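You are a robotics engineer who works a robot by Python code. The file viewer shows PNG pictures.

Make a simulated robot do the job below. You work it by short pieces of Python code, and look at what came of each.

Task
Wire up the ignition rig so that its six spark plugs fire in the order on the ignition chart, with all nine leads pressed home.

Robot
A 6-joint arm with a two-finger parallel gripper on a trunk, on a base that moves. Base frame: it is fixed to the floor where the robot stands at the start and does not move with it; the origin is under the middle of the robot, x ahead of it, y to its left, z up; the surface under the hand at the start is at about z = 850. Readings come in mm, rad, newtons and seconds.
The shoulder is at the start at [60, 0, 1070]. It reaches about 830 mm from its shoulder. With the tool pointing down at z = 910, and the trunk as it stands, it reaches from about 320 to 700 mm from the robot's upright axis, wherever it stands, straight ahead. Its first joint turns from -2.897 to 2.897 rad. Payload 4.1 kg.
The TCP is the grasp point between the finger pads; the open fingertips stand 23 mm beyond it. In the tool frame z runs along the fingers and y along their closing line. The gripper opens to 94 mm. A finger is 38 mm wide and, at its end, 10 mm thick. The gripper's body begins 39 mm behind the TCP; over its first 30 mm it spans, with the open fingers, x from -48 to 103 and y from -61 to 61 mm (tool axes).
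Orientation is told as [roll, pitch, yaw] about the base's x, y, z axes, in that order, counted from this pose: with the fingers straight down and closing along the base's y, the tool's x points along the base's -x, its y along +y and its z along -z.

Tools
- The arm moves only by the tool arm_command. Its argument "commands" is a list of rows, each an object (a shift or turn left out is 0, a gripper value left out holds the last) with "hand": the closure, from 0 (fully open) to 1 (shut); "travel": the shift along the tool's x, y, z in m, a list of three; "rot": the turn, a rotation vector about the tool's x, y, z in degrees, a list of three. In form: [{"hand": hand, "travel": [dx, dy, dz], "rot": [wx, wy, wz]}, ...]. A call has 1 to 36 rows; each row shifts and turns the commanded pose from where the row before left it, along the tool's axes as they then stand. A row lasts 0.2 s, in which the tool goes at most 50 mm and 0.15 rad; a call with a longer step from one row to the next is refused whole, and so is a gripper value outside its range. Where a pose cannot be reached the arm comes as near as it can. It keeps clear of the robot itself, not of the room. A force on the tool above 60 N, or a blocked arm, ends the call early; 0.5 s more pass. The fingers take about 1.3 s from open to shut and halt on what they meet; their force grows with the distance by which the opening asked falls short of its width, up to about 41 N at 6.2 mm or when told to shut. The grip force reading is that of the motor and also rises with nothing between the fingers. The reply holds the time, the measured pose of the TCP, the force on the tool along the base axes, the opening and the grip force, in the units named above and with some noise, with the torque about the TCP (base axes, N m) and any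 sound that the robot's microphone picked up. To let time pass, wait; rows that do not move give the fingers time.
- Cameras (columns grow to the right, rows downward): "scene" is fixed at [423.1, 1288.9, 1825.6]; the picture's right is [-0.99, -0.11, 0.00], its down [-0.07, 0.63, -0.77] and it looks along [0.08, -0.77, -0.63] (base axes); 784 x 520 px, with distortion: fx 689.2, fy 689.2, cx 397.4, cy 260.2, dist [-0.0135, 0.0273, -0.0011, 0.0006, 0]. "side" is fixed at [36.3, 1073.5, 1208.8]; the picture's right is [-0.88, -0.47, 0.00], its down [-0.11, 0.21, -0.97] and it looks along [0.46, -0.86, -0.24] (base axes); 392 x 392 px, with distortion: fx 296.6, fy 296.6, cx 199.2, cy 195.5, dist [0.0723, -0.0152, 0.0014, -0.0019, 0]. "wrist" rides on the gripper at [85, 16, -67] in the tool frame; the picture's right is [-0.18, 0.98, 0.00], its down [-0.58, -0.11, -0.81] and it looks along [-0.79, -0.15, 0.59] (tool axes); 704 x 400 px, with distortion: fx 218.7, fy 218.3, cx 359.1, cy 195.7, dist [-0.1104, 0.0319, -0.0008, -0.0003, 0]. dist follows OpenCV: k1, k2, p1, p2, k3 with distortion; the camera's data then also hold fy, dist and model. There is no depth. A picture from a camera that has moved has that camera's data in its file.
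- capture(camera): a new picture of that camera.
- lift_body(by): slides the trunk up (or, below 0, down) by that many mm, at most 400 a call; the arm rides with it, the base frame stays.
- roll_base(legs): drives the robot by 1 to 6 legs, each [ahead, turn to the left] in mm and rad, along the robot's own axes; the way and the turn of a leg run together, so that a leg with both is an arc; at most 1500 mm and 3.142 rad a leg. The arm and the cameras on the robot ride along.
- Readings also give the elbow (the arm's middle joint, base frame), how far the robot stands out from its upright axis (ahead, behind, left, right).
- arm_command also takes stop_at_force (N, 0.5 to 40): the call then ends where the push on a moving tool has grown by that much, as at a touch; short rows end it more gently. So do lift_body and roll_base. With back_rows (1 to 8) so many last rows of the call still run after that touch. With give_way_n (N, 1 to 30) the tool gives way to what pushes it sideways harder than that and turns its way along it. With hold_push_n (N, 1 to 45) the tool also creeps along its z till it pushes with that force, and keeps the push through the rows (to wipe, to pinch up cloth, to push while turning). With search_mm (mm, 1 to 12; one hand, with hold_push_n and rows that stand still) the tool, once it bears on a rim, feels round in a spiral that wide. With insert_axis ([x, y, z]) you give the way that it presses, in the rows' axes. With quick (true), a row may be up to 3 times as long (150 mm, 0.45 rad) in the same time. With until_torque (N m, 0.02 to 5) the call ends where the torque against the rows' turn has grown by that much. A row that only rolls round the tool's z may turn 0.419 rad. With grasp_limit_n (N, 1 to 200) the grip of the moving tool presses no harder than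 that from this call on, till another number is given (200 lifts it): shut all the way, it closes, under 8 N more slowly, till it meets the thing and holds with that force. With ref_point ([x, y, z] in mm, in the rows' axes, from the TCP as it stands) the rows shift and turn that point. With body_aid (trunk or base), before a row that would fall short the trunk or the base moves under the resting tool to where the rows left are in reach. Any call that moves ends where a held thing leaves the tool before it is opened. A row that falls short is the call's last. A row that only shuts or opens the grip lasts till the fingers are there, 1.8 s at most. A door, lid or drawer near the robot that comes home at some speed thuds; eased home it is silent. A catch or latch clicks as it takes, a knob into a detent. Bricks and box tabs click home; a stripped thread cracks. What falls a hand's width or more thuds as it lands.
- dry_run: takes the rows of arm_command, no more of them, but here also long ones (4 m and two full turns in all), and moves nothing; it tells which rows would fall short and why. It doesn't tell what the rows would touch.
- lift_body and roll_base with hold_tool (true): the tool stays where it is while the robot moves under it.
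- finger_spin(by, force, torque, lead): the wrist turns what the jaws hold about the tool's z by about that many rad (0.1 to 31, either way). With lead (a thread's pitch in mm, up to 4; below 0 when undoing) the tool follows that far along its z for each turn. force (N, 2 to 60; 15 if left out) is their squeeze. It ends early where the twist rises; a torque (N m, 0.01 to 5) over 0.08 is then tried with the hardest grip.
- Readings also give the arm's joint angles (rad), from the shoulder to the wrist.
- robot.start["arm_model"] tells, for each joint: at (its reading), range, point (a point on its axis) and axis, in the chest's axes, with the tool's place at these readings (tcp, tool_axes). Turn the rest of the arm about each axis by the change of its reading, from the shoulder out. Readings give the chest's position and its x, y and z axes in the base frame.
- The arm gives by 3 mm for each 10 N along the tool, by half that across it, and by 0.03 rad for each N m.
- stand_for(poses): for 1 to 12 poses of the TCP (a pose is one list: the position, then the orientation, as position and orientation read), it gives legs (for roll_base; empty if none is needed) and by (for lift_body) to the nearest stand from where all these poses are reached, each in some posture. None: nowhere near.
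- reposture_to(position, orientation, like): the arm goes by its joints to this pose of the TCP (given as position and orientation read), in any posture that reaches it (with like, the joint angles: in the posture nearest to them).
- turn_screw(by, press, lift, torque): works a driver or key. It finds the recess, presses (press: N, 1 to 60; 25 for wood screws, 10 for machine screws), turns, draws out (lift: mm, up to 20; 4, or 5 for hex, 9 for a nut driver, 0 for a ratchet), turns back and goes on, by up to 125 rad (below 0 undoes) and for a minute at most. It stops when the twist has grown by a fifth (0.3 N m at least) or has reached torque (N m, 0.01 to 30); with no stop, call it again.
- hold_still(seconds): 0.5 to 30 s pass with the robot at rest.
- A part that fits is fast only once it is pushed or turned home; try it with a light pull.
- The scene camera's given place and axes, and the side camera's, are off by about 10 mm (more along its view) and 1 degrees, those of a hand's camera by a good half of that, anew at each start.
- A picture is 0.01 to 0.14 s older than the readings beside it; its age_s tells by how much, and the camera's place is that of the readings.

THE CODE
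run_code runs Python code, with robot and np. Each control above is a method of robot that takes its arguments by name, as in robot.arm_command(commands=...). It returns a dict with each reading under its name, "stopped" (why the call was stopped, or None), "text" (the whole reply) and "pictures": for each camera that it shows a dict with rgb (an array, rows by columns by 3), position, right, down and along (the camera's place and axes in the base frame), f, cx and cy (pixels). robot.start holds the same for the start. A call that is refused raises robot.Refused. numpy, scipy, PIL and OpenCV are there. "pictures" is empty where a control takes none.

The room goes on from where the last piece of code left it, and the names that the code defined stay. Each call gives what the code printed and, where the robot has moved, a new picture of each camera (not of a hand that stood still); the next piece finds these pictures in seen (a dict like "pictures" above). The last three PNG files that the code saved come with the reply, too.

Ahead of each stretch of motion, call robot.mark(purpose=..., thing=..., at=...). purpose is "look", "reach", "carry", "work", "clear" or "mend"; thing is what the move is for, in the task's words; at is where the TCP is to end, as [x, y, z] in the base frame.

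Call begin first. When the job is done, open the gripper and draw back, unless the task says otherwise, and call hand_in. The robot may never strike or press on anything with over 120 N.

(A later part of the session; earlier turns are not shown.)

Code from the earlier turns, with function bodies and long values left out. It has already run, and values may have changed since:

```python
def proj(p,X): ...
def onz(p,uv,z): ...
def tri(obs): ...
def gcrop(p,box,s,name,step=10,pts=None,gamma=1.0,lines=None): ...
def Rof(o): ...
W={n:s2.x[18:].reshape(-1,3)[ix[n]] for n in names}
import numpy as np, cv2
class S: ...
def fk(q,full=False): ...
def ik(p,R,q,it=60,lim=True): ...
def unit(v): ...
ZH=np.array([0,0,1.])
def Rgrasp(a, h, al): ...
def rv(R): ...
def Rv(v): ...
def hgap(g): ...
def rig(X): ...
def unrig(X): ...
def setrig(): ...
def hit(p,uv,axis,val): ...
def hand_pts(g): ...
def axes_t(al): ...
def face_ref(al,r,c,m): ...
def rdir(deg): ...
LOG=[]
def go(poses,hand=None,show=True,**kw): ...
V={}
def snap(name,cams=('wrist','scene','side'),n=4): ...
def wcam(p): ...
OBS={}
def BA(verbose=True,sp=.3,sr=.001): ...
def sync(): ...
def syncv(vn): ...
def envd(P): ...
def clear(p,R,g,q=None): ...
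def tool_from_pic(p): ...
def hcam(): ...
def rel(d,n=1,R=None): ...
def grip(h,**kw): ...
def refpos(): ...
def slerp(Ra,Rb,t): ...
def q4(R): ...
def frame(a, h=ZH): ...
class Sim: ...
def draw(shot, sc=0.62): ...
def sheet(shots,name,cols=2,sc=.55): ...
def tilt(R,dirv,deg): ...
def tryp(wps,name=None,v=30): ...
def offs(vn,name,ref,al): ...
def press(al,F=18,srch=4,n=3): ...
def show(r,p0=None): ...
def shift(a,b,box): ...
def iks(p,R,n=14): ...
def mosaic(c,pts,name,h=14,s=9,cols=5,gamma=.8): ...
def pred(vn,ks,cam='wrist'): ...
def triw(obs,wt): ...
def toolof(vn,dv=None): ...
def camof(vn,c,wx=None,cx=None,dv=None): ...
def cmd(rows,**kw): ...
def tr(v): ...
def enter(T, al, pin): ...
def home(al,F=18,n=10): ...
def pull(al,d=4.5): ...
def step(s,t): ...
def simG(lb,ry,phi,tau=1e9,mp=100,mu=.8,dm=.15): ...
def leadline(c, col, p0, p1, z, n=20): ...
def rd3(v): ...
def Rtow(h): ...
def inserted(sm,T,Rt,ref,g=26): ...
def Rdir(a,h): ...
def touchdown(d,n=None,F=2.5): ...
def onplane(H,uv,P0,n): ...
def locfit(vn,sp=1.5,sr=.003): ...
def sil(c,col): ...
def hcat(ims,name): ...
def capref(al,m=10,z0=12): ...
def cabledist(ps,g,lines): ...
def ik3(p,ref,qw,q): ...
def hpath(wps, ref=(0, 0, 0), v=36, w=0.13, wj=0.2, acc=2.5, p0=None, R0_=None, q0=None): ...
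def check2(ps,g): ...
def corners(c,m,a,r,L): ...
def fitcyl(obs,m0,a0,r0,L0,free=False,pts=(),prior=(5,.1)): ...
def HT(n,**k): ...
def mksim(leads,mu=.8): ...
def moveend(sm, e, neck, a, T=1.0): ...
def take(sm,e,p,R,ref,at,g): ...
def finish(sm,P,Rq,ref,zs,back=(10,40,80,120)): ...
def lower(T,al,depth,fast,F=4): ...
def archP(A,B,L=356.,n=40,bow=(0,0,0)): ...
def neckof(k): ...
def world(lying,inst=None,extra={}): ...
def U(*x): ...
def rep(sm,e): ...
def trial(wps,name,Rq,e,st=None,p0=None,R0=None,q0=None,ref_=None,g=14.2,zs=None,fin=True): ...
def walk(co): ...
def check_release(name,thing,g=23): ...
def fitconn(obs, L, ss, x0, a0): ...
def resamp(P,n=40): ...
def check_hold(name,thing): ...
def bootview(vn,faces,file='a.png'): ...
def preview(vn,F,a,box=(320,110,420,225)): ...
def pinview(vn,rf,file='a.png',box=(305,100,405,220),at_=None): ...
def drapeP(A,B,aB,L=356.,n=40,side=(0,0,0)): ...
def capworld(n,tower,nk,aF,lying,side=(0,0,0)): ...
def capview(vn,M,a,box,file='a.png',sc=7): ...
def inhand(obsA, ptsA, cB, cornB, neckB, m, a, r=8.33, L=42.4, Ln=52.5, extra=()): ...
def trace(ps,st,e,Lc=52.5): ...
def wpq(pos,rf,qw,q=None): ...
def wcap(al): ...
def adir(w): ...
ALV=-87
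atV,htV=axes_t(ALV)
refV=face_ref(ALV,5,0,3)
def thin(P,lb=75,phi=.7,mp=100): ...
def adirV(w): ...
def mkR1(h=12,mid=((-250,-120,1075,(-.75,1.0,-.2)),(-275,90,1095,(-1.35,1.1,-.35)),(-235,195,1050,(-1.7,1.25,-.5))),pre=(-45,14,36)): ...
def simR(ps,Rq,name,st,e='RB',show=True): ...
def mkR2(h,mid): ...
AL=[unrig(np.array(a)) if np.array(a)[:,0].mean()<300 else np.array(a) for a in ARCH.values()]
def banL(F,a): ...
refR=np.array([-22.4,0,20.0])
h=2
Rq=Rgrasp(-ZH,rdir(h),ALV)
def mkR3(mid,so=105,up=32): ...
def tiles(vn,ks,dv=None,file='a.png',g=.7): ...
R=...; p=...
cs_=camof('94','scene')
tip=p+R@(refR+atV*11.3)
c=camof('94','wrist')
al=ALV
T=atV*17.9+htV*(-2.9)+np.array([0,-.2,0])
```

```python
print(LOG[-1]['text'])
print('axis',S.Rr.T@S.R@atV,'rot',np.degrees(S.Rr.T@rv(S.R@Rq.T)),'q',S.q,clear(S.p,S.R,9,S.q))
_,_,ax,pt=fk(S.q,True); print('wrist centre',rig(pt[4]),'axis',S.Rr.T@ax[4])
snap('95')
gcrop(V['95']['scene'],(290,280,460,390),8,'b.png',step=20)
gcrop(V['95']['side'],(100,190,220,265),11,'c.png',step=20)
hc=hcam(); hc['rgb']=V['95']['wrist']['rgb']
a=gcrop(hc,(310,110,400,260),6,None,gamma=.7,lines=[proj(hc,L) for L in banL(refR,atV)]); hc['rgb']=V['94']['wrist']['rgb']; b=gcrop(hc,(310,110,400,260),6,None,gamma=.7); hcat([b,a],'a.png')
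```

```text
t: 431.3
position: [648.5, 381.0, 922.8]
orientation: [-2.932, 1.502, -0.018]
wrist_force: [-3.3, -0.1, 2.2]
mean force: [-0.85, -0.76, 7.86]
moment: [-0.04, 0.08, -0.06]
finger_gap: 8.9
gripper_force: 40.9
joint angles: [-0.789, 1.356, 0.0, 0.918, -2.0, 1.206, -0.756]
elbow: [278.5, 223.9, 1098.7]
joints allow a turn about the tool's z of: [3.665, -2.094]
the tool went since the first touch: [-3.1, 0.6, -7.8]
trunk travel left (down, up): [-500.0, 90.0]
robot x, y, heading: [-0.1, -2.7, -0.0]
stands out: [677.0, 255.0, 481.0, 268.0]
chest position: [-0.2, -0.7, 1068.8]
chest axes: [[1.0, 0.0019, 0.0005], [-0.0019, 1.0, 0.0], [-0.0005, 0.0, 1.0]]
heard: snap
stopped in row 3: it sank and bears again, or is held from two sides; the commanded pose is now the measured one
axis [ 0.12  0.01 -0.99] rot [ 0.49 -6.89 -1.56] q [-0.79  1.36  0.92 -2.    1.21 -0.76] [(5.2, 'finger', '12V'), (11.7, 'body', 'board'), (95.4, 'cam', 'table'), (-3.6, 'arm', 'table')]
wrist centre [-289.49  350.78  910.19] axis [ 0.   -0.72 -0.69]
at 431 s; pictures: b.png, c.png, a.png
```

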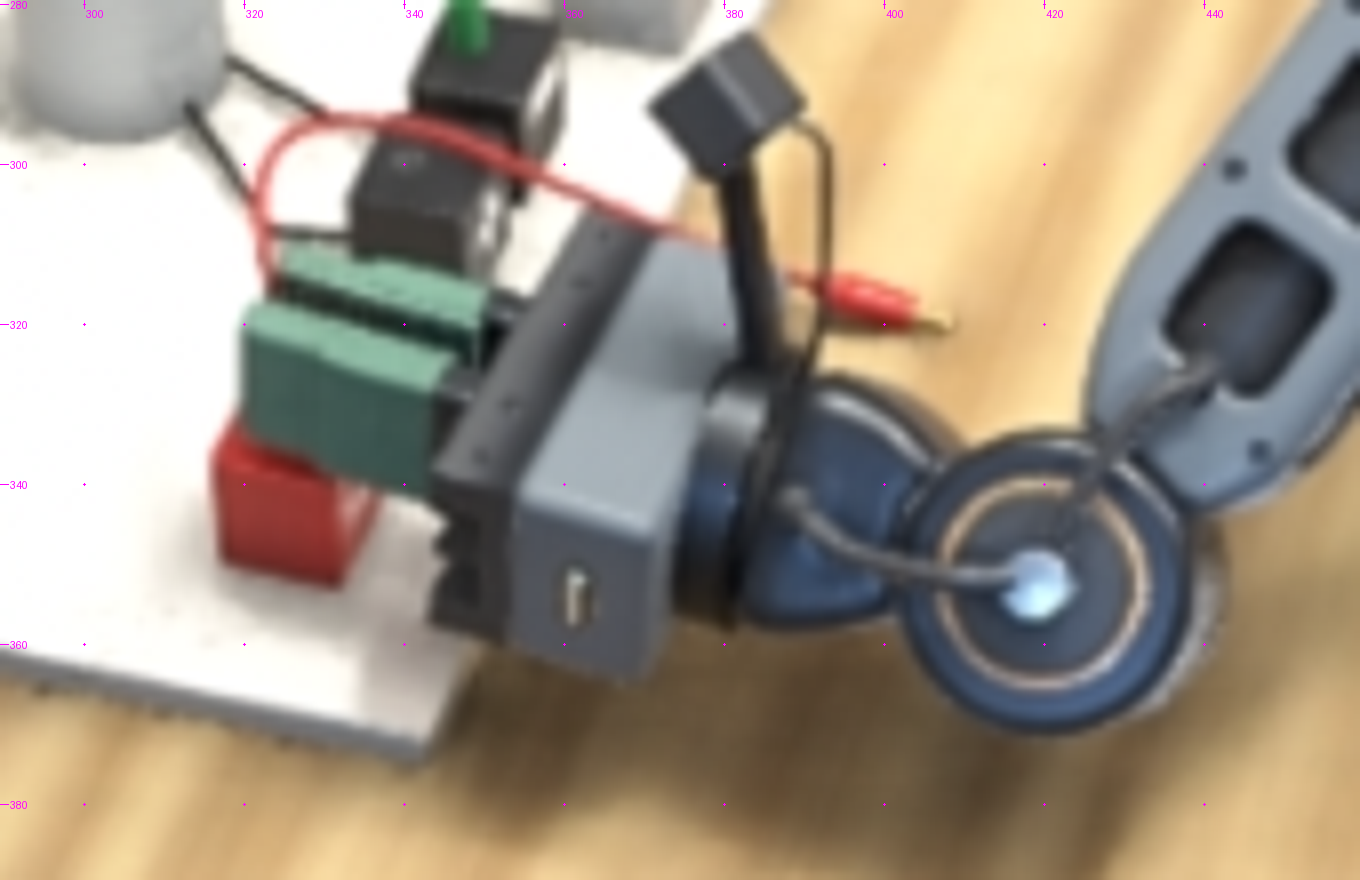

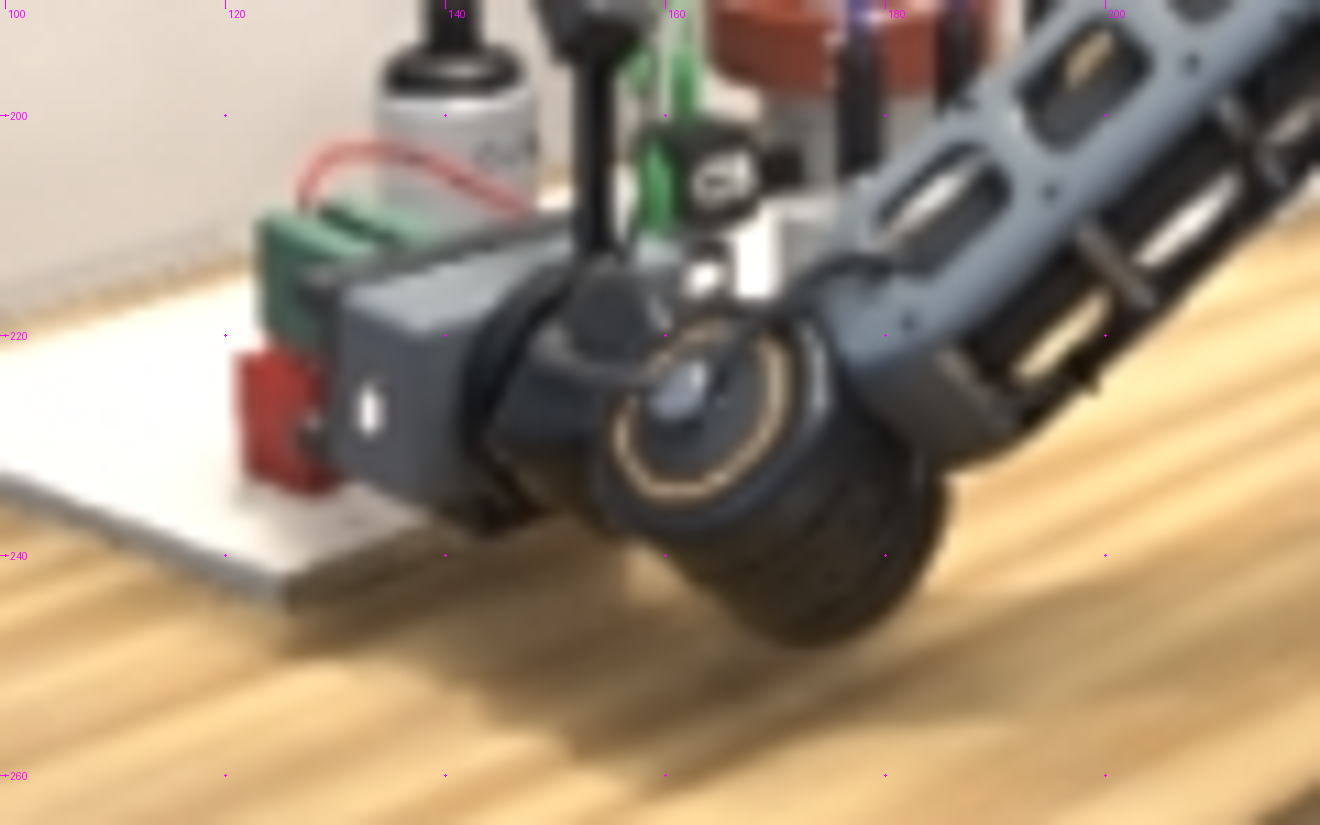

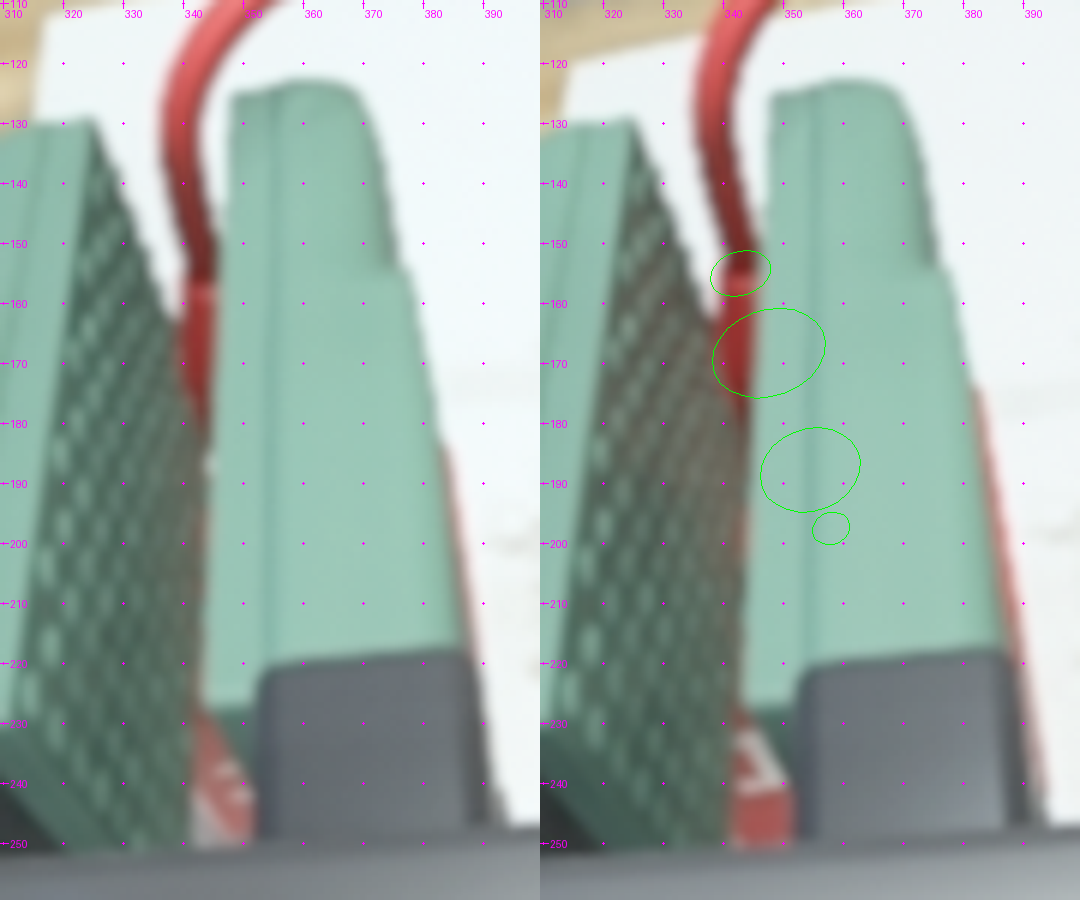

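```python
robot.mark(purpose='work',thing='red lead in 12V (light pull check)',at=S.p.tolist())
p0=S.p.copy(); up=S.R.T@ZH
r=cmd([tr(up*2.0)]*2+[{},{}]); print('pull',-S.F[2],'moved',(S.p-p0)[2]); print([l for l in r['text'].split('\n') if 'mean' in l or 'heard' in l], S.q)
for i,r_ in enumerate(LOG):
    if 'the tool went since' in r_['text']:
        a=Rof(LOG[i-1]['orientation']); b=Rof(r_['orientation']); print(i,np.degrees(rv(a.T@b)).round(1),round(r_['t']-LOG[i-1]['t'],1),'snap' in r_['text'])
```

```text
t 432.2 moved [ 0.21 -0.07  0.1 ] F [-2.1  -0.15 -3.4 ] M [-0.01  0.16  0.02] gap 8.9 ['mean force: [-2.44, 1.14, -3.27]']
pull 3.4 moved 0.10000000000002274
['mean force: [-2.44, 1.14, -3.27]'] [-0.79  1.35  0.93 -2.    1.2  -0.75]
9 [ 0.9 -3.1 -1.7] 10.8 False
36 [-0.5  3.8 -0.4] 4.7 True
43 [-0.3 -2.7 -0.7] 3.0 True
50 [ 0.7 -1.7  0.2] 6.2 True
59 [ 1.  -2.5 -0.8] 5.8 True
67 [ 0.5 -2.6 -0.4] 4.1 True
76 [ 0.3 -2.3 -0.3] 3.9 True
84 [-0.2 -1.5 -0.2] 3.8 True
93 [ 0.8 -3.9  0.3] 4.2 True
101 [-0.2 -2.3  0.2] 4.0 True
110 [ 0.5 -2.5  0. ] 4.2 True
118 [ 0.5 -1.8 -0. ] 4.7 True
127 [-0.3 -3.4 -0.2] 3.3 True
135 [ 0.4 -1.1 -0.1] 4.0 True
144 [-0.1 -2.9  0. ] 4.3 True
152 [-0.1 -1.9  0.2] 4.1 True
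162 [-1.5  7.2  0.9] 9.2 True
at 432 s; pictures: scene, wrist, side
```

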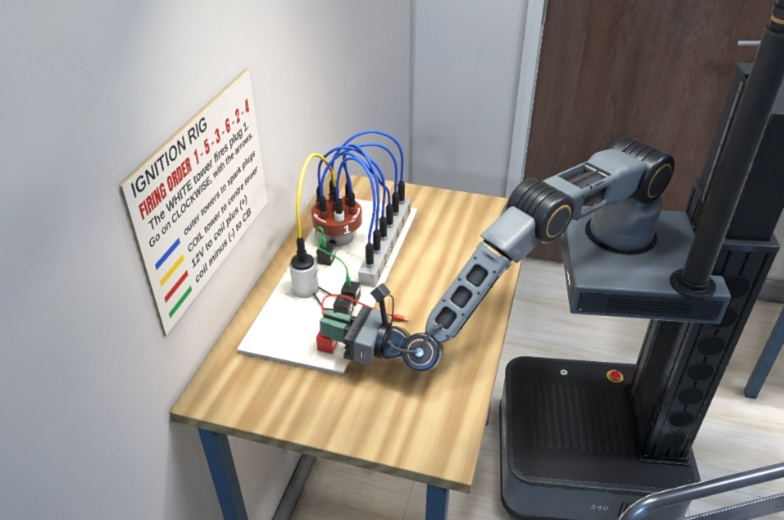

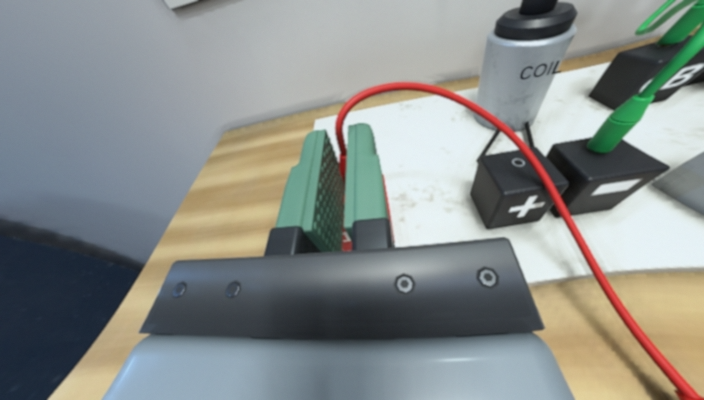

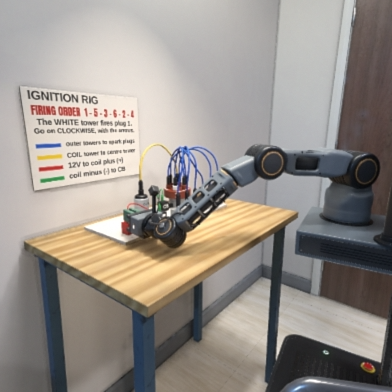

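```python
S.done.add('12V')
robot.mark(purpose='clear',thing='red lead in 12V',at=S.p.tolist())
grip(hgap(24))
snap('96',n=6)
cs_=camof('96','scene')
gcrop(cs_,(375,300,420,330),30,'a.png',step=5)
c=camof('96','wrist'); gcrop(c,(290,100,420,260),6,'b.png',gamma=.7,lines=[proj(camof('96','wrist',dv={'96':np.array([-2.,0,-.5,0,0,0])}),L) for L in banL(W['12V'],-ZH)])
```

```text
gap 24.2 gf 0.2 F [ 0.9  0.  -0.1] p [648.8 381.  923. ] None []
at 434 s; pictures: scene, wrist, side, a.png, b.png
```

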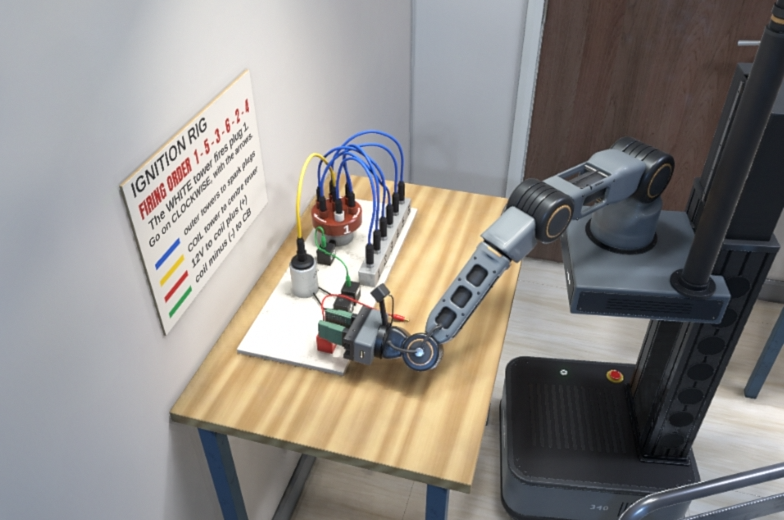

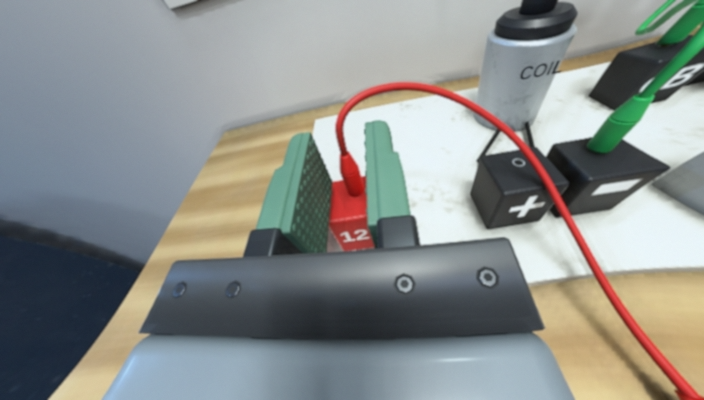

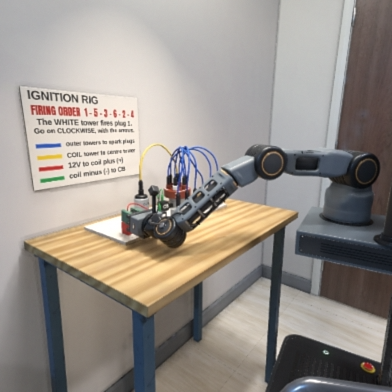

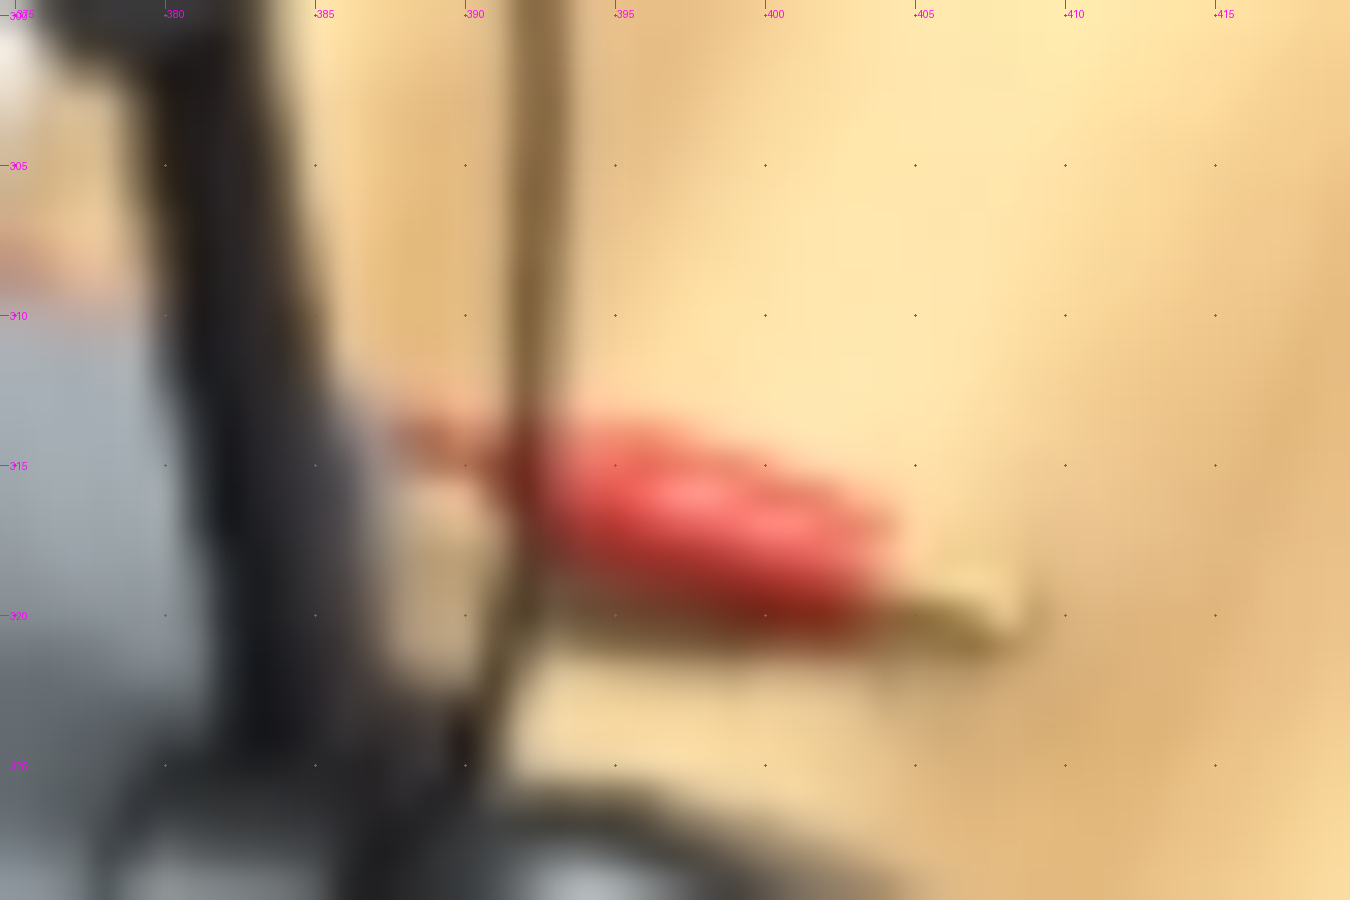

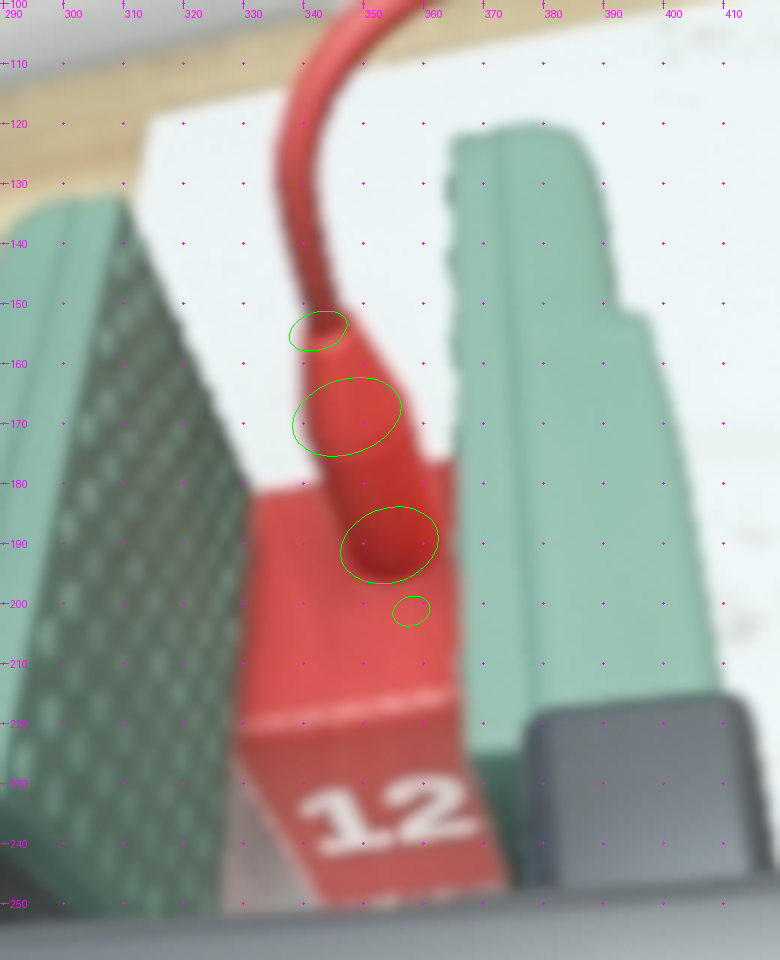

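```python
S.dv['96']=np.array([-1.8,-.5,-.8,0,0,0]); c=camof('96','wrist'); cs_=camof('96','scene')
gcrop(c,(640,350,704,400),16,'a.png',step=5)
Fs=onz(cs_,np.array([403.6,318.7]),855.7); print(rig(Fs))
for z in (855.7,858,860,862): print(z,rig(onz(cs_,np.array([390.7,315.0]),z)),rig(onz(c,np.array([683.,388]),z)))
print(tri([(cs_,np.array([390.7,315.0])),(c,np.array([683.,388]))]))
```

```text
[-218.33  219.67  855.7 ]
855.7 [-190.06  216.26  855.7 ] [-191.4   215.68  855.7 ]
858 [-190.74  218.6   858.  ] [-191.2   217.42  858.  ]
860 [-191.32  220.63  860.  ] [-191.03  218.93  860.  ]
862 [-191.91  222.66  862.  ] [-190.86  220.45  862.  ]
(array([552.26, 273.93, 858.12]), [array([ 0.2, -0.2]), array([-3.6, -1.5])])
at 434 s; pictures: a.png
```

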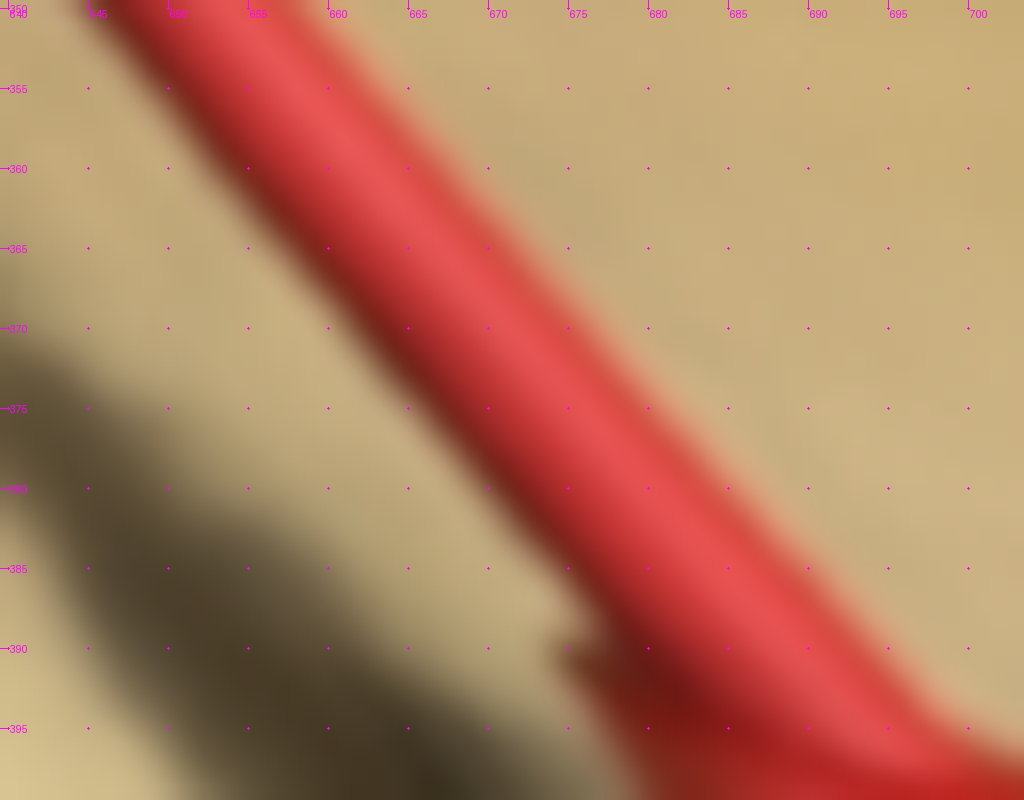

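```python
cs_=camof('96','scene'); Hc=hand_pts(24)['cam']@S.R.T+S.p+S.dv['96'][:3]
gcrop(cs_,(300,215,420,335),9,'a.png',step=10,pts=proj(cs_,Hc)[::3])
c3=camof('93','wrist'); c4=camof('94','wrist'); c6_=camof('96','wrist')
hcat([gcrop(c3,(490,0,600,110),6,None),gcrop(c4,(560,0,704,180),4.5,None)],'b.png')
gcrop(c6_,(320,0,704,400),2.8,'c.png',step=20)
```

```text
at 434 s; pictures: a.png, b.png, c.png
```

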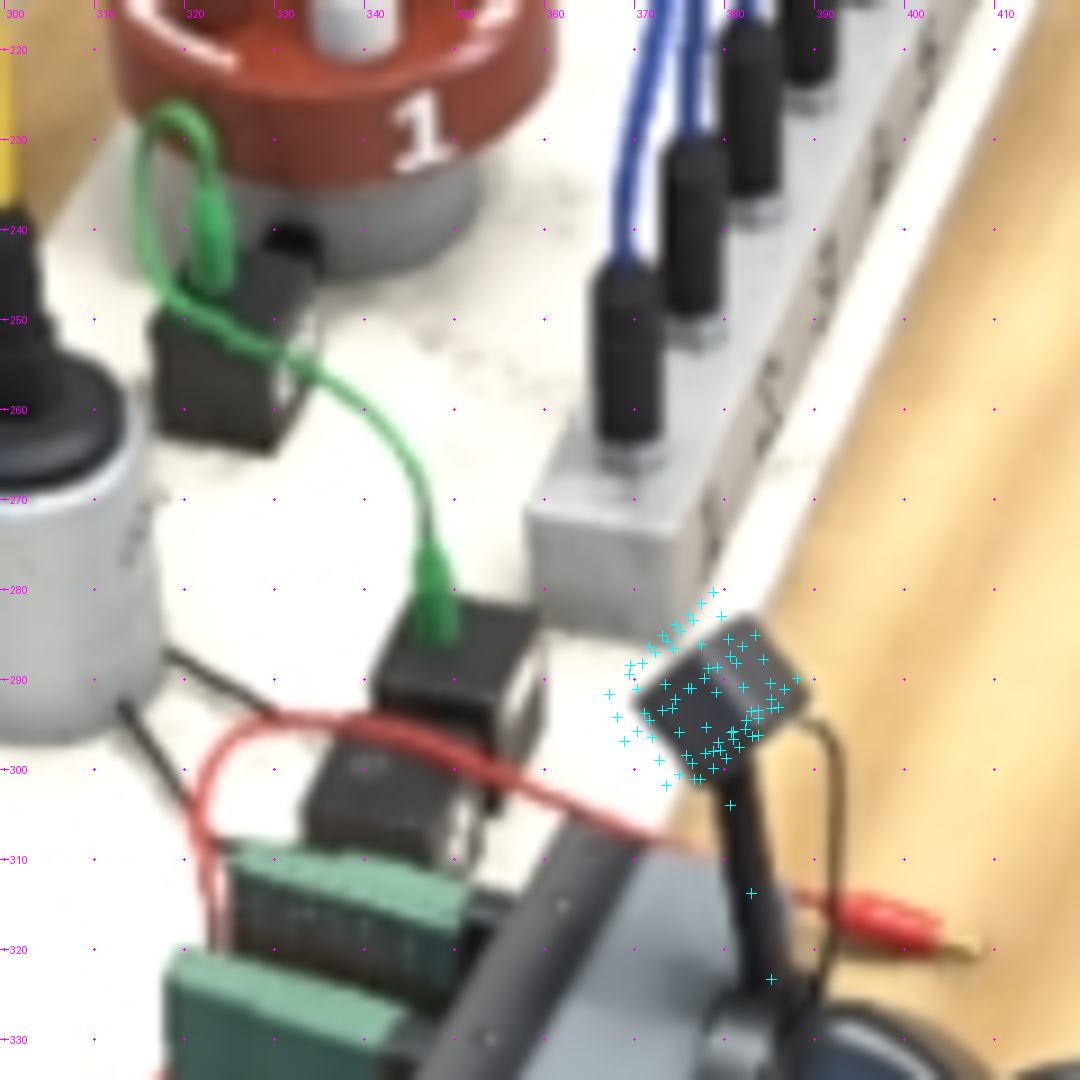

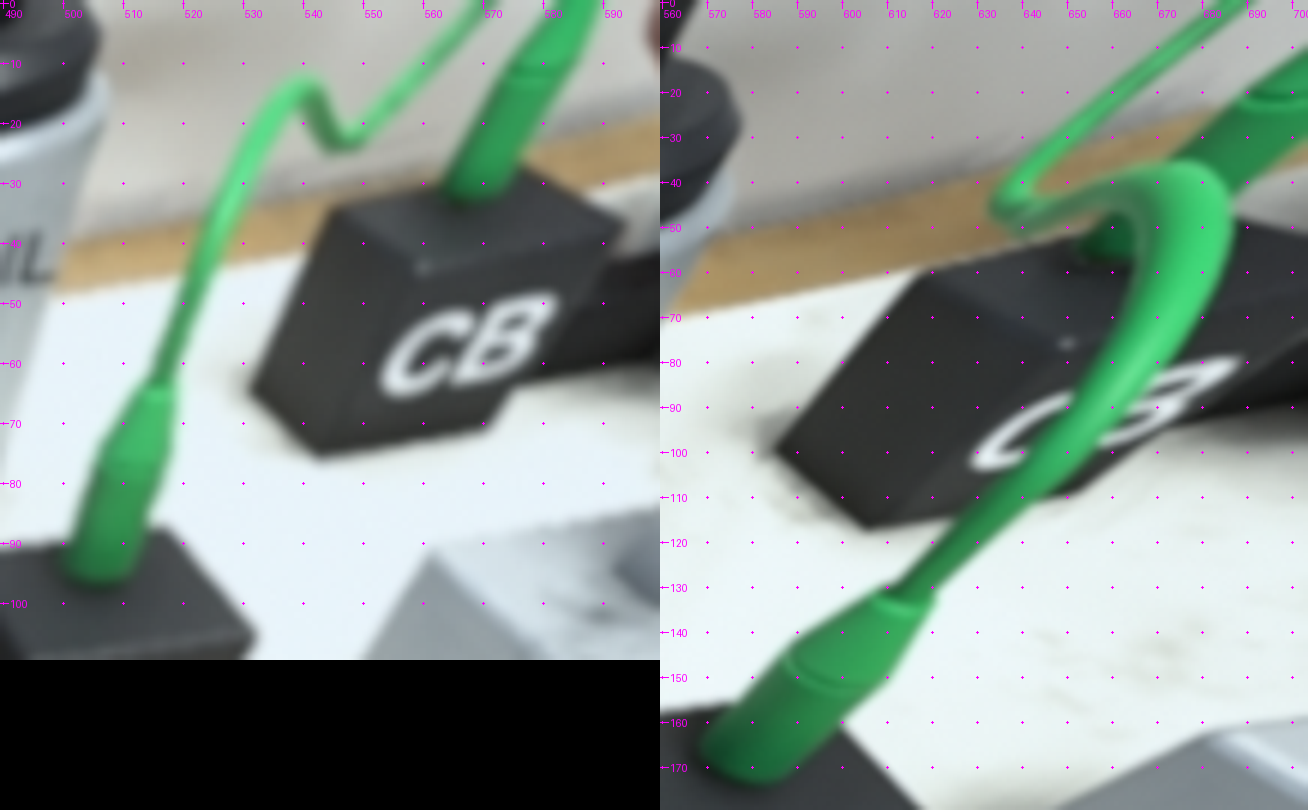

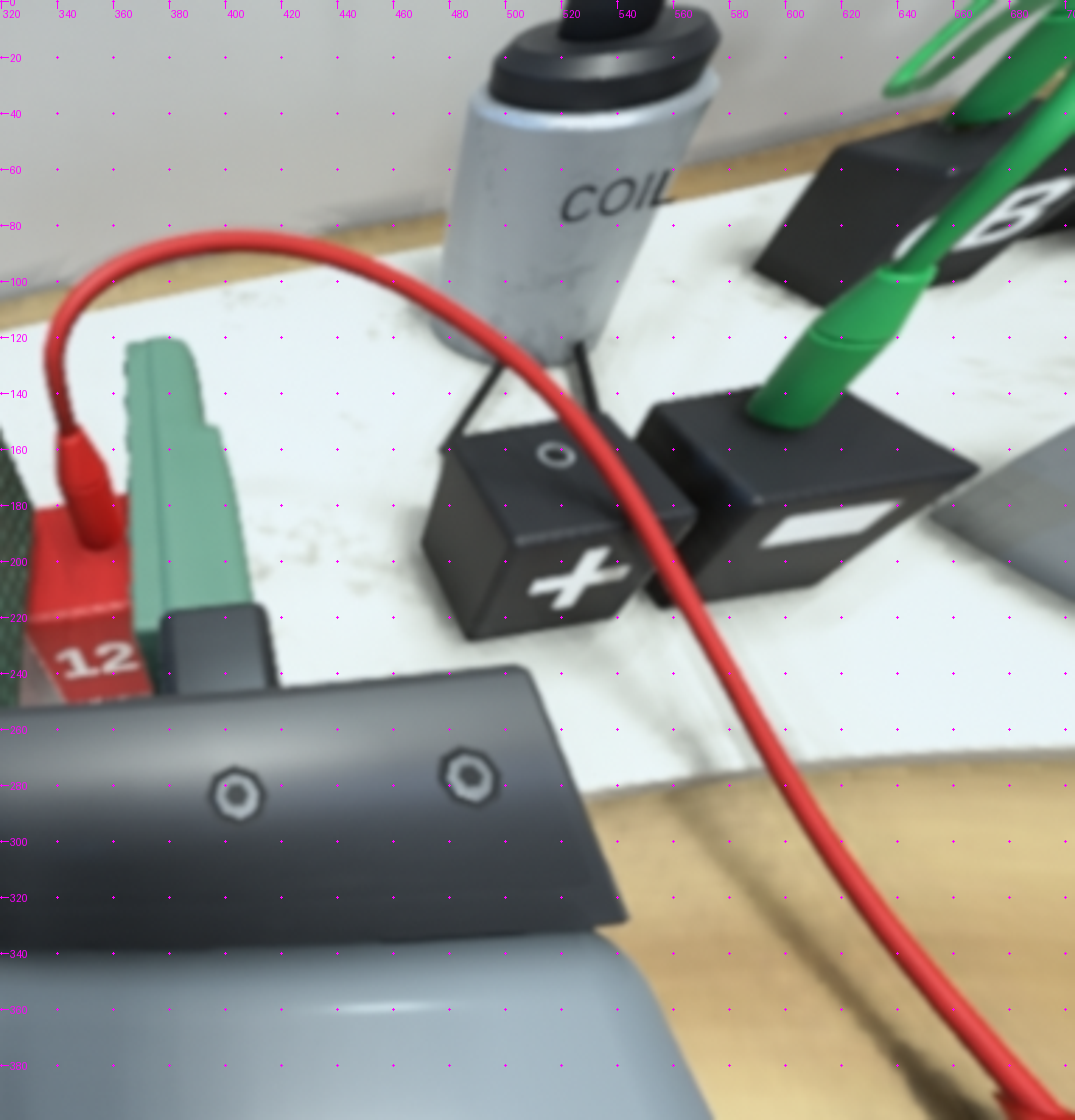

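```python
def curvetri(cA,PA,cB,PB,zr=(850,990)):
    PB=np.array(PB,float); D=np.concatenate([np.linspace(PB[i],PB[i+1],20) for i in range(len(PB)-1)]); out=[]
    for uv in PA:
        zs=np.arange(*zr,.5); X=np.array([onz(cA,np.array(uv,float),z) for z in zs]); Q=proj(cB,X)
        d=np.linalg.norm(Q[:,None]-D[None],axis=2).min(1)
        idx=[i for i in range(1,len(d)-1) if d[i]<=d[i-1] and d[i]<d[i+1] and d[i]<6]
        out.append([(rig(X[i]).round(0).tolist(),round(d[i],1)) for i in idx])
    return out
gS=[(347.3,274),(346.5,269),(343.5,263.5),(339,259),(333,255),(326,251.5),(319,248),(316,243)]
g93=[(515.5,63),(520,51),(526,35),(532,22),(538,14),(542,16),(545,23),(550,21),(560,10),(570,0)]
for o in curvetri(cs_,gS,c3,g93): print(o)
rS=[(323,317),(322.5,310),(322,303),(324,297.5),(329,295),(337,294.8),(345,297),(355,301),(365,305.5),(377,310),(388,314)]
r96=[(343,153),(338,130),(343,112),(360,95),(385,86),(410,85),(440,91),(470,105),(500,126),(525,150),(545,180),(570,222),(600,279),(640,341),(683,388)]
for o in curvetri(cs_,rS,c6_,r96): print(o)
```

```text
[([-95.0, 201.0, 932.0], 0.3)]
[([-94.0, 201.0, 944.0], 0.4)]
[([-85.0, 194.0, 952.0], 0.3)]
[([-68.0, 174.0, 944.0], 4.8), ([-72.0, 184.0, 952.0], 0.3)]
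[([-48.0, 156.0, 936.0], 0.1), ([-51.0, 162.0, 941.0], 0.2), ([-51.0, 164.0, 942.0], 0.0)]
[([-25.0, 138.0, 926.0], 0.0), ([-30.0, 148.0, 935.0], 1.9)]
[([-2.0, 118.0, 917.0], 0.1), ([-7.0, 130.0, 926.0], 3.6)]
[([10.0, 105.0, 917.0], 0.1)]
[([-93.0, 337.0, 936.0], 0.3)]
[([-91.0, 332.0, 948.0], 0.6)]
[([-85.0, 317.0, 952.0], 0.3)]
[([-81.0, 296.0, 947.0], 0.2)]
[([-48.0, 193.0, 857.0], 2.0), ([-49.0, 196.0, 860.0], 1.4), ([-50.0, 200.0, 862.0], 0.8), ([-52.0, 203.0, 866.0], 0.2), ([-53.0, 205.0, 868.0], 0.1), ([-54.0, 208.0, 871.0], 0.2), ([-55.0, 211.0, 874.0], 0.3), ([-56.0, 214.0, 876.0], 0.5), ([-58.0, 216.0, 878.0], 0.7), ([-58.0, 218.0, 880.0], 0.9), ([-60.0, 221.0, 883.0], 1.0), ([-60.0, 223.0, 885.0], 1.2), ([-62.0, 226.0, 888.0], 1.4), ([-62.0, 228.0, 890.0], 1.6), ([-63.0, 230.0, 892.0], 1.8), ([-64.0, 232.0, 894.0], 2.0), ([-65.0, 234.0, 896.0], 2.2), ([-66.0, 235.0, 897.0], 2.4), ([-67.0, 238.0, 899.0], 2.6), ([-67.0, 240.0, 901.0], 2.8), ([-68.0, 241.0, 902.0], 3.0), ([-69.0, 243.0, 904.0], 3.2), ([-70.0, 245.0, 906.0], 3.4), ([-70.0, 246.0, 908.0], 3.3), ([-71.0, 248.0, 910.0], 3.2), ([-72.0, 250.0, 911.0], 3.1), ([-73.0, 252.0, 912.0], 3.0), ([-73.0, 253.0, 914.0], 2.9), ([-74.0, 255.0, 916.0], 2.9), ([-75.0, 256.0, 917.0], 2.8), ([-75.0, 258.0, 918.0], 2.7), ([-76.0, 259.0, 920.0], 2.7), ([-76.0, 260.0, 921.0], 2.6), ([-77.0, 262.0, 922.0], 2.5), ([-78.0, 264.0, 924.0], 2.5), ([-78.0, 265.0, 925.0], 2.4), ([-79.0, 266.0, 926.0], 2.3), ([-79.0, 267.0, 928.0], 2.3), ([-80.0, 269.0, 929.0], 2.2), ([-80.0, 270.0, 930.0], 2.2), ([-81.0, 271.0, 931.0], 2.1), ([-81.0, 272.0, 932.0], 2.1), ([-82.0, 273.0, 933.0], 1.8), ([-82.0, 274.0, 934.0], 1.4), ([-82.0, 275.0, 935.0], 1.1), ([-83.0, 276.0, 936.0], 0.7), ([-83.0, 277.0, 937.0], 0.4), ([-84.0, 278.0, 938.0], 0.3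), ([-85.0, 281.0, 940.0], 1.0), ([-85.0, 282.0, 941.0], 1.4)]
[([-79.0, 226.0, 893.0], 2.5), ([-80.0, 229.0, 896.0], 1.9), ([-81.0, 231.0, 898.0], 1.8), ([-82.0, 233.0, 900.0], 1.6), ([-83.0, 235.0, 902.0], 1.5), ([-84.0, 237.0, 903.0], 1.3), ([-84.0, 239.0, 905.0], 1.1), ([-85.0, 241.0, 907.0], 1.0), ([-86.0, 243.0, 908.0], 0.8), ([-87.0, 244.0, 910.0], 0.7), ([-87.0, 246.0, 912.0], 0.5), ([-88.0, 248.0, 914.0], 0.3), ([-89.0, 249.0, 915.0], 0.1), ([-89.0, 251.0, 916.0], 0.0), ([-90.0, 252.0, 918.0], 0.2), ([-91.0, 254.0, 920.0], 0.4), ([-91.0, 256.0, 921.0], 0.6), ([-92.0, 257.0, 922.0], 0.7), ([-92.0, 258.0, 924.0], 0.9), ([-93.0, 259.0, 924.0], 1.1), ([-93.0, 261.0, 926.0], 1.3), ([-94.0, 262.0, 928.0], 1.2), ([-94.0, 263.0, 928.0], 1.1), ([-95.0, 265.0, 930.0], 1.0), ([-96.0, 266.0, 931.0], 0.8), ([-96.0, 267.0, 932.0], 0.8), ([-97.0, 269.0, 934.0], 0.7), ([-97.0, 270.0, 934.0], 0.6), ([-97.0, 271.0, 936.0], 0.5), ([-98.0, 272.0, 936.0], 0.4), ([-98.0, 273.0, 938.0], 0.4), ([-99.0, 274.0, 938.0], 0.4), ([-99.0, 275.0, 940.0], 0.4), ([-100.0, 276.0, 940.0], 0.4), ([-100.0, 277.0, 941.0], 0.3), ([-100.0, 278.0, 942.0], 0.3), ([-101.0, 279.0, 943.0], 0.2), ([-101.0, 280.0, 944.0], 0.3), ([-102.0, 281.0, 945.0], 0.6), ([-102.0, 283.0, 947.0], 0.8)]
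[([-98.0, 230.0, 895.0], 2.1), ([-99.0, 232.0, 897.0], 1.4), ([-100.0, 235.0, 899.0], 0.7), ([-100.0, 237.0, 901.0], 0.2), ([-101.0, 239.0, 903.0], 0.7), ([-102.0, 241.0, 905.0], 1.3), ([-128.0, 309.0, 970.0], 0.4)]
[([-116.0, 222.0, 881.0], 1.5), ([-118.0, 226.0, 885.0], 0.1), ([-119.0, 230.0, 888.0], 1.6), ([-154.0, 325.0, 980.0], 2.0)]
[([-135.0, 216.0, 868.0], 0.7)]
[([-161.0, 216.0, 862.0], 0.2)]
[([-183.0, 212.0, 853.0], 2.4), ([-184.0, 215.0, 856.0], 0.7), ([-185.0, 217.0, 858.0], 0.9), ([-185.0, 220.0, 860.0], 2.6)]
at 434 s; pictures: none, as the robot has not moved
```

```python
GL=unrig(np.array([(-94,199.5,900),(-94,199.5,926),(-94,201,944),(-85,194,952),(-72,184,952),(-51,162,941),(-25,138,926)],float))
RL=unrig(np.array([(-93.7,339,900),(-93,338,926),(-91,332,948),(-85,317,952),(-81,296,947),(-83,275,935),(-89,251,916),(-100,237,902),(-118,226,885),(-135,218,870)],float))
def partdist(ps,g,L,part):
    from scipy.spatial import cKDTree
    t=cKDTree(np.concatenate([np.linspace(L[i],L[i+1],8) for i in range(len(L)-1)])); H=hand_pts(g)[part]
    return [int(t.query(H@R.T+p)[0].min()-1.6) for p,R in ps]
F2=U(-218.3,219.7,855.7)
for a_ in (0,-6,-10,-14):
    R2=Rgrasp(unit(rdir(a_)-ZH*.05),unit(ZH+rdir(a_)*.05),ALV); p2=F2-R2@refV; q2,e=ik(p2,R2,np.array([-.55,.7,1.5,0,1.2,-2.6]),100)
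    print(a_,q2,round(e,1),clear(p2,R2,24,q2),partdist([(p2,R2)],24,GL,'cam'),partdist([(p2,R2)],24,RL,'cam'))
a_=-8; R2=Rgrasp(unit(rdir(a_)-ZH*.05),unit(ZH+rdir(a_)*.05),ALV); p2=F2-R2@refV; q2,e=ik(p2,R2,np.array([-.55,.7,1.5,0,1.2,-2.6]),100)
sync()
Ra=S.R.copy(); sl=lambda t:Ra@Rv(rv(Ra.T@R2)*t)
def wq(p,R,qg): q,e=ik(p,R,np.array(qg,float),100); return (p,R,q)
w=[wq(S.p+rdir(h)*28+ZH*10,sl(.07),S.q)]
w.append(wq(U(-185,305,950),sl(.35),w[-1][2]))
w.append(wq(U(-200,250,945),sl(.7),[-.6,.6,1.6,-.6,.9,-2.1]))
w.append(wq(p2+ZH*40,R2,q2))
for x in w: print(rig(x[0]).round(0),x[2])
ps=hpath(w,(0,0,0),v=30); check2(ps,24); print(S.Qplan)
for part in ('finger','cam'): print(part,partdist(ps,24,RL,part),partdist(ps,24,GL,part))
print(cabledist(ps,24,AL))
```

```text
0 [-0.52  0.92  1.3   0.    0.92 -2.46] 0.0 [(2.3, 'finger', 'table'), (46.5, 'body', 'rail'), (8.0, 'cam', 'minusplug'), (78.1, 'arm', 'p1')] [0] [37]
-6 [-0.52  0.93  1.29  0.    0.92 -2.56] 0.0 [(2.3, 'finger', 'table'), (47.0, 'body', 'rail'), (7.9, 'cam', 'minusplug'), (79.5, 'arm', 'p1')] [0] [29]
-10 [-0.52  0.93  1.29  0.    0.93 -2.63] 0.0 [(2.3, 'finger', 'table'), (48.2, 'body', 'rail'), (10.7, 'cam', 'minusplug'), (80.5, 'arm', 'p1')] [7] [25]
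-14 [-0.52  0.93  1.28  0.    0.93 -2.7 ] 0.0 [(2.3, 'finger', 'table'), (49.8, 'body', 'minus'), (16.7, 'cam', 'minusplug'), (81.6, 'arm', 'p1')] [16] [22]
[-141.  341.  933.] [-0.83  1.21  1.11 -1.91  1.15 -0.76]
[-185.  305.  950.] [-0.82  0.86  1.47 -1.54  0.82 -1.  ]
[-200.  250.  945.] [-0.66  0.71  1.53 -0.61  0.64 -1.95]
[-196.  223.  916.] [-0.52  0.86  1.29  0.    1.   -2.59]
rows 16 err 0.0 limit margin 0.41 j6 0.64 1.2 end [-0.52  0.86  1.29  0.    1.   -2.59] {'finger': (5.8, '12Vplug', 0), 'body': (17.7, 'board', 0), 'cam': (47.2, 'minusplug', 15), 'arm': (3.1, 'table', 0)}
[[-0.8   1.32  0.96 -1.99  1.2  -0.75]
 [-0.82  1.24  1.07 -1.93  1.17 -0.76]
 [-0.84  1.12  1.22 -1.84  1.09 -0.79]
 [-0.84  1.02  1.33 -1.75  1.   -0.84]
 [-0.83  0.92  1.42 -1.65  0.9  -0.92]
 [-0.82  0.85  1.48 -1.5   0.81 -1.03]
 [-0.79  0.81  1.5  -1.32  0.75 -1.19]
 [-0.77  0.77  1.52 -1.13  0.7  -1.39]
 [-0.73  0.74  1.53 -0.94  0.67 -1.59]
 [-0.7   0.72  1.54 -0.76  0.65 -1.79]
 [-0.66  0.71  1.53 -0.57  0.64 -1.99]
 [-0.62  0.72  1.49 -0.38  0.7  -2.19]
 [-0.58  0.77  1.43 -0.22  0.8  -2.36]
 [-0.55  0.82  1.35 -0.09  0.91 -2.5 ]
 [-0.53  0.85  1.3  -0.02  0.98 -2.57]
 [-0.52  0.86  1.29  0.    1.   -2.59]]
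finger [6, 20, 38, 47, 57, 64, 72, 80, 77, 74, 69, 62, 55, 48, 46, 45] [114, 117, 115, 111, 106, 100, 94, 89, 86, 83, 80, 77, 77, 77, 78, 78]
cam [111, 125, 139, 145, 149, 149, 144, 138, 132, 125, 117, 105, 88, 71, 61, 58] [157, 168, 175, 175, 172, 165, 155, 144, 133, 120, 107, 88, 67, 45, 32, 28]
[167, 175, 177, 171, 163, 154, 144, 132, 118, 105, 92, 83, 78, 75, 68, 65]
at 434 s; pictures: none, as the robot has not moved
```

```python
robot.mark(purpose='reach',thing='red lead, second plug',at=p2.tolist())
r=go(ps,hgap(24))
snap('97'); c=camof('97','wrist')
u0,v0=proj(c,F2+rd3([14,0,0])).astype(int)
gcrop(c,(u0-60,v0-70,u0+60,v0+50),9,'a.png',lines=[proj(c,L) for L in banL(F2,rdir(0))])
gcrop(V['97']['scene'],(320,240,450,350),9,'b.png',step=10)
gcrop(V['97']['side'],(140,190,210,250),14,'c.png',step=10)
```

```text
t 437.1 p [549.5 280.5 917.1] err [1.78 1.04 1.3 ] [ 0.05 -0.42  0.32] F [-1.   0.4 -0.4] M [-0.01, 0.02, 0.0] gap 24.2 gf 0.1 q [-0.52  0.86  1.28 -0.    0.99 -2.6 ] cz 1069.1 | None ["joints allow a turn about the tool's z of: [5.585, -0.349]"]
at 437 s; pictures: scene, wrist, side, a.png, b.png, c.png
```

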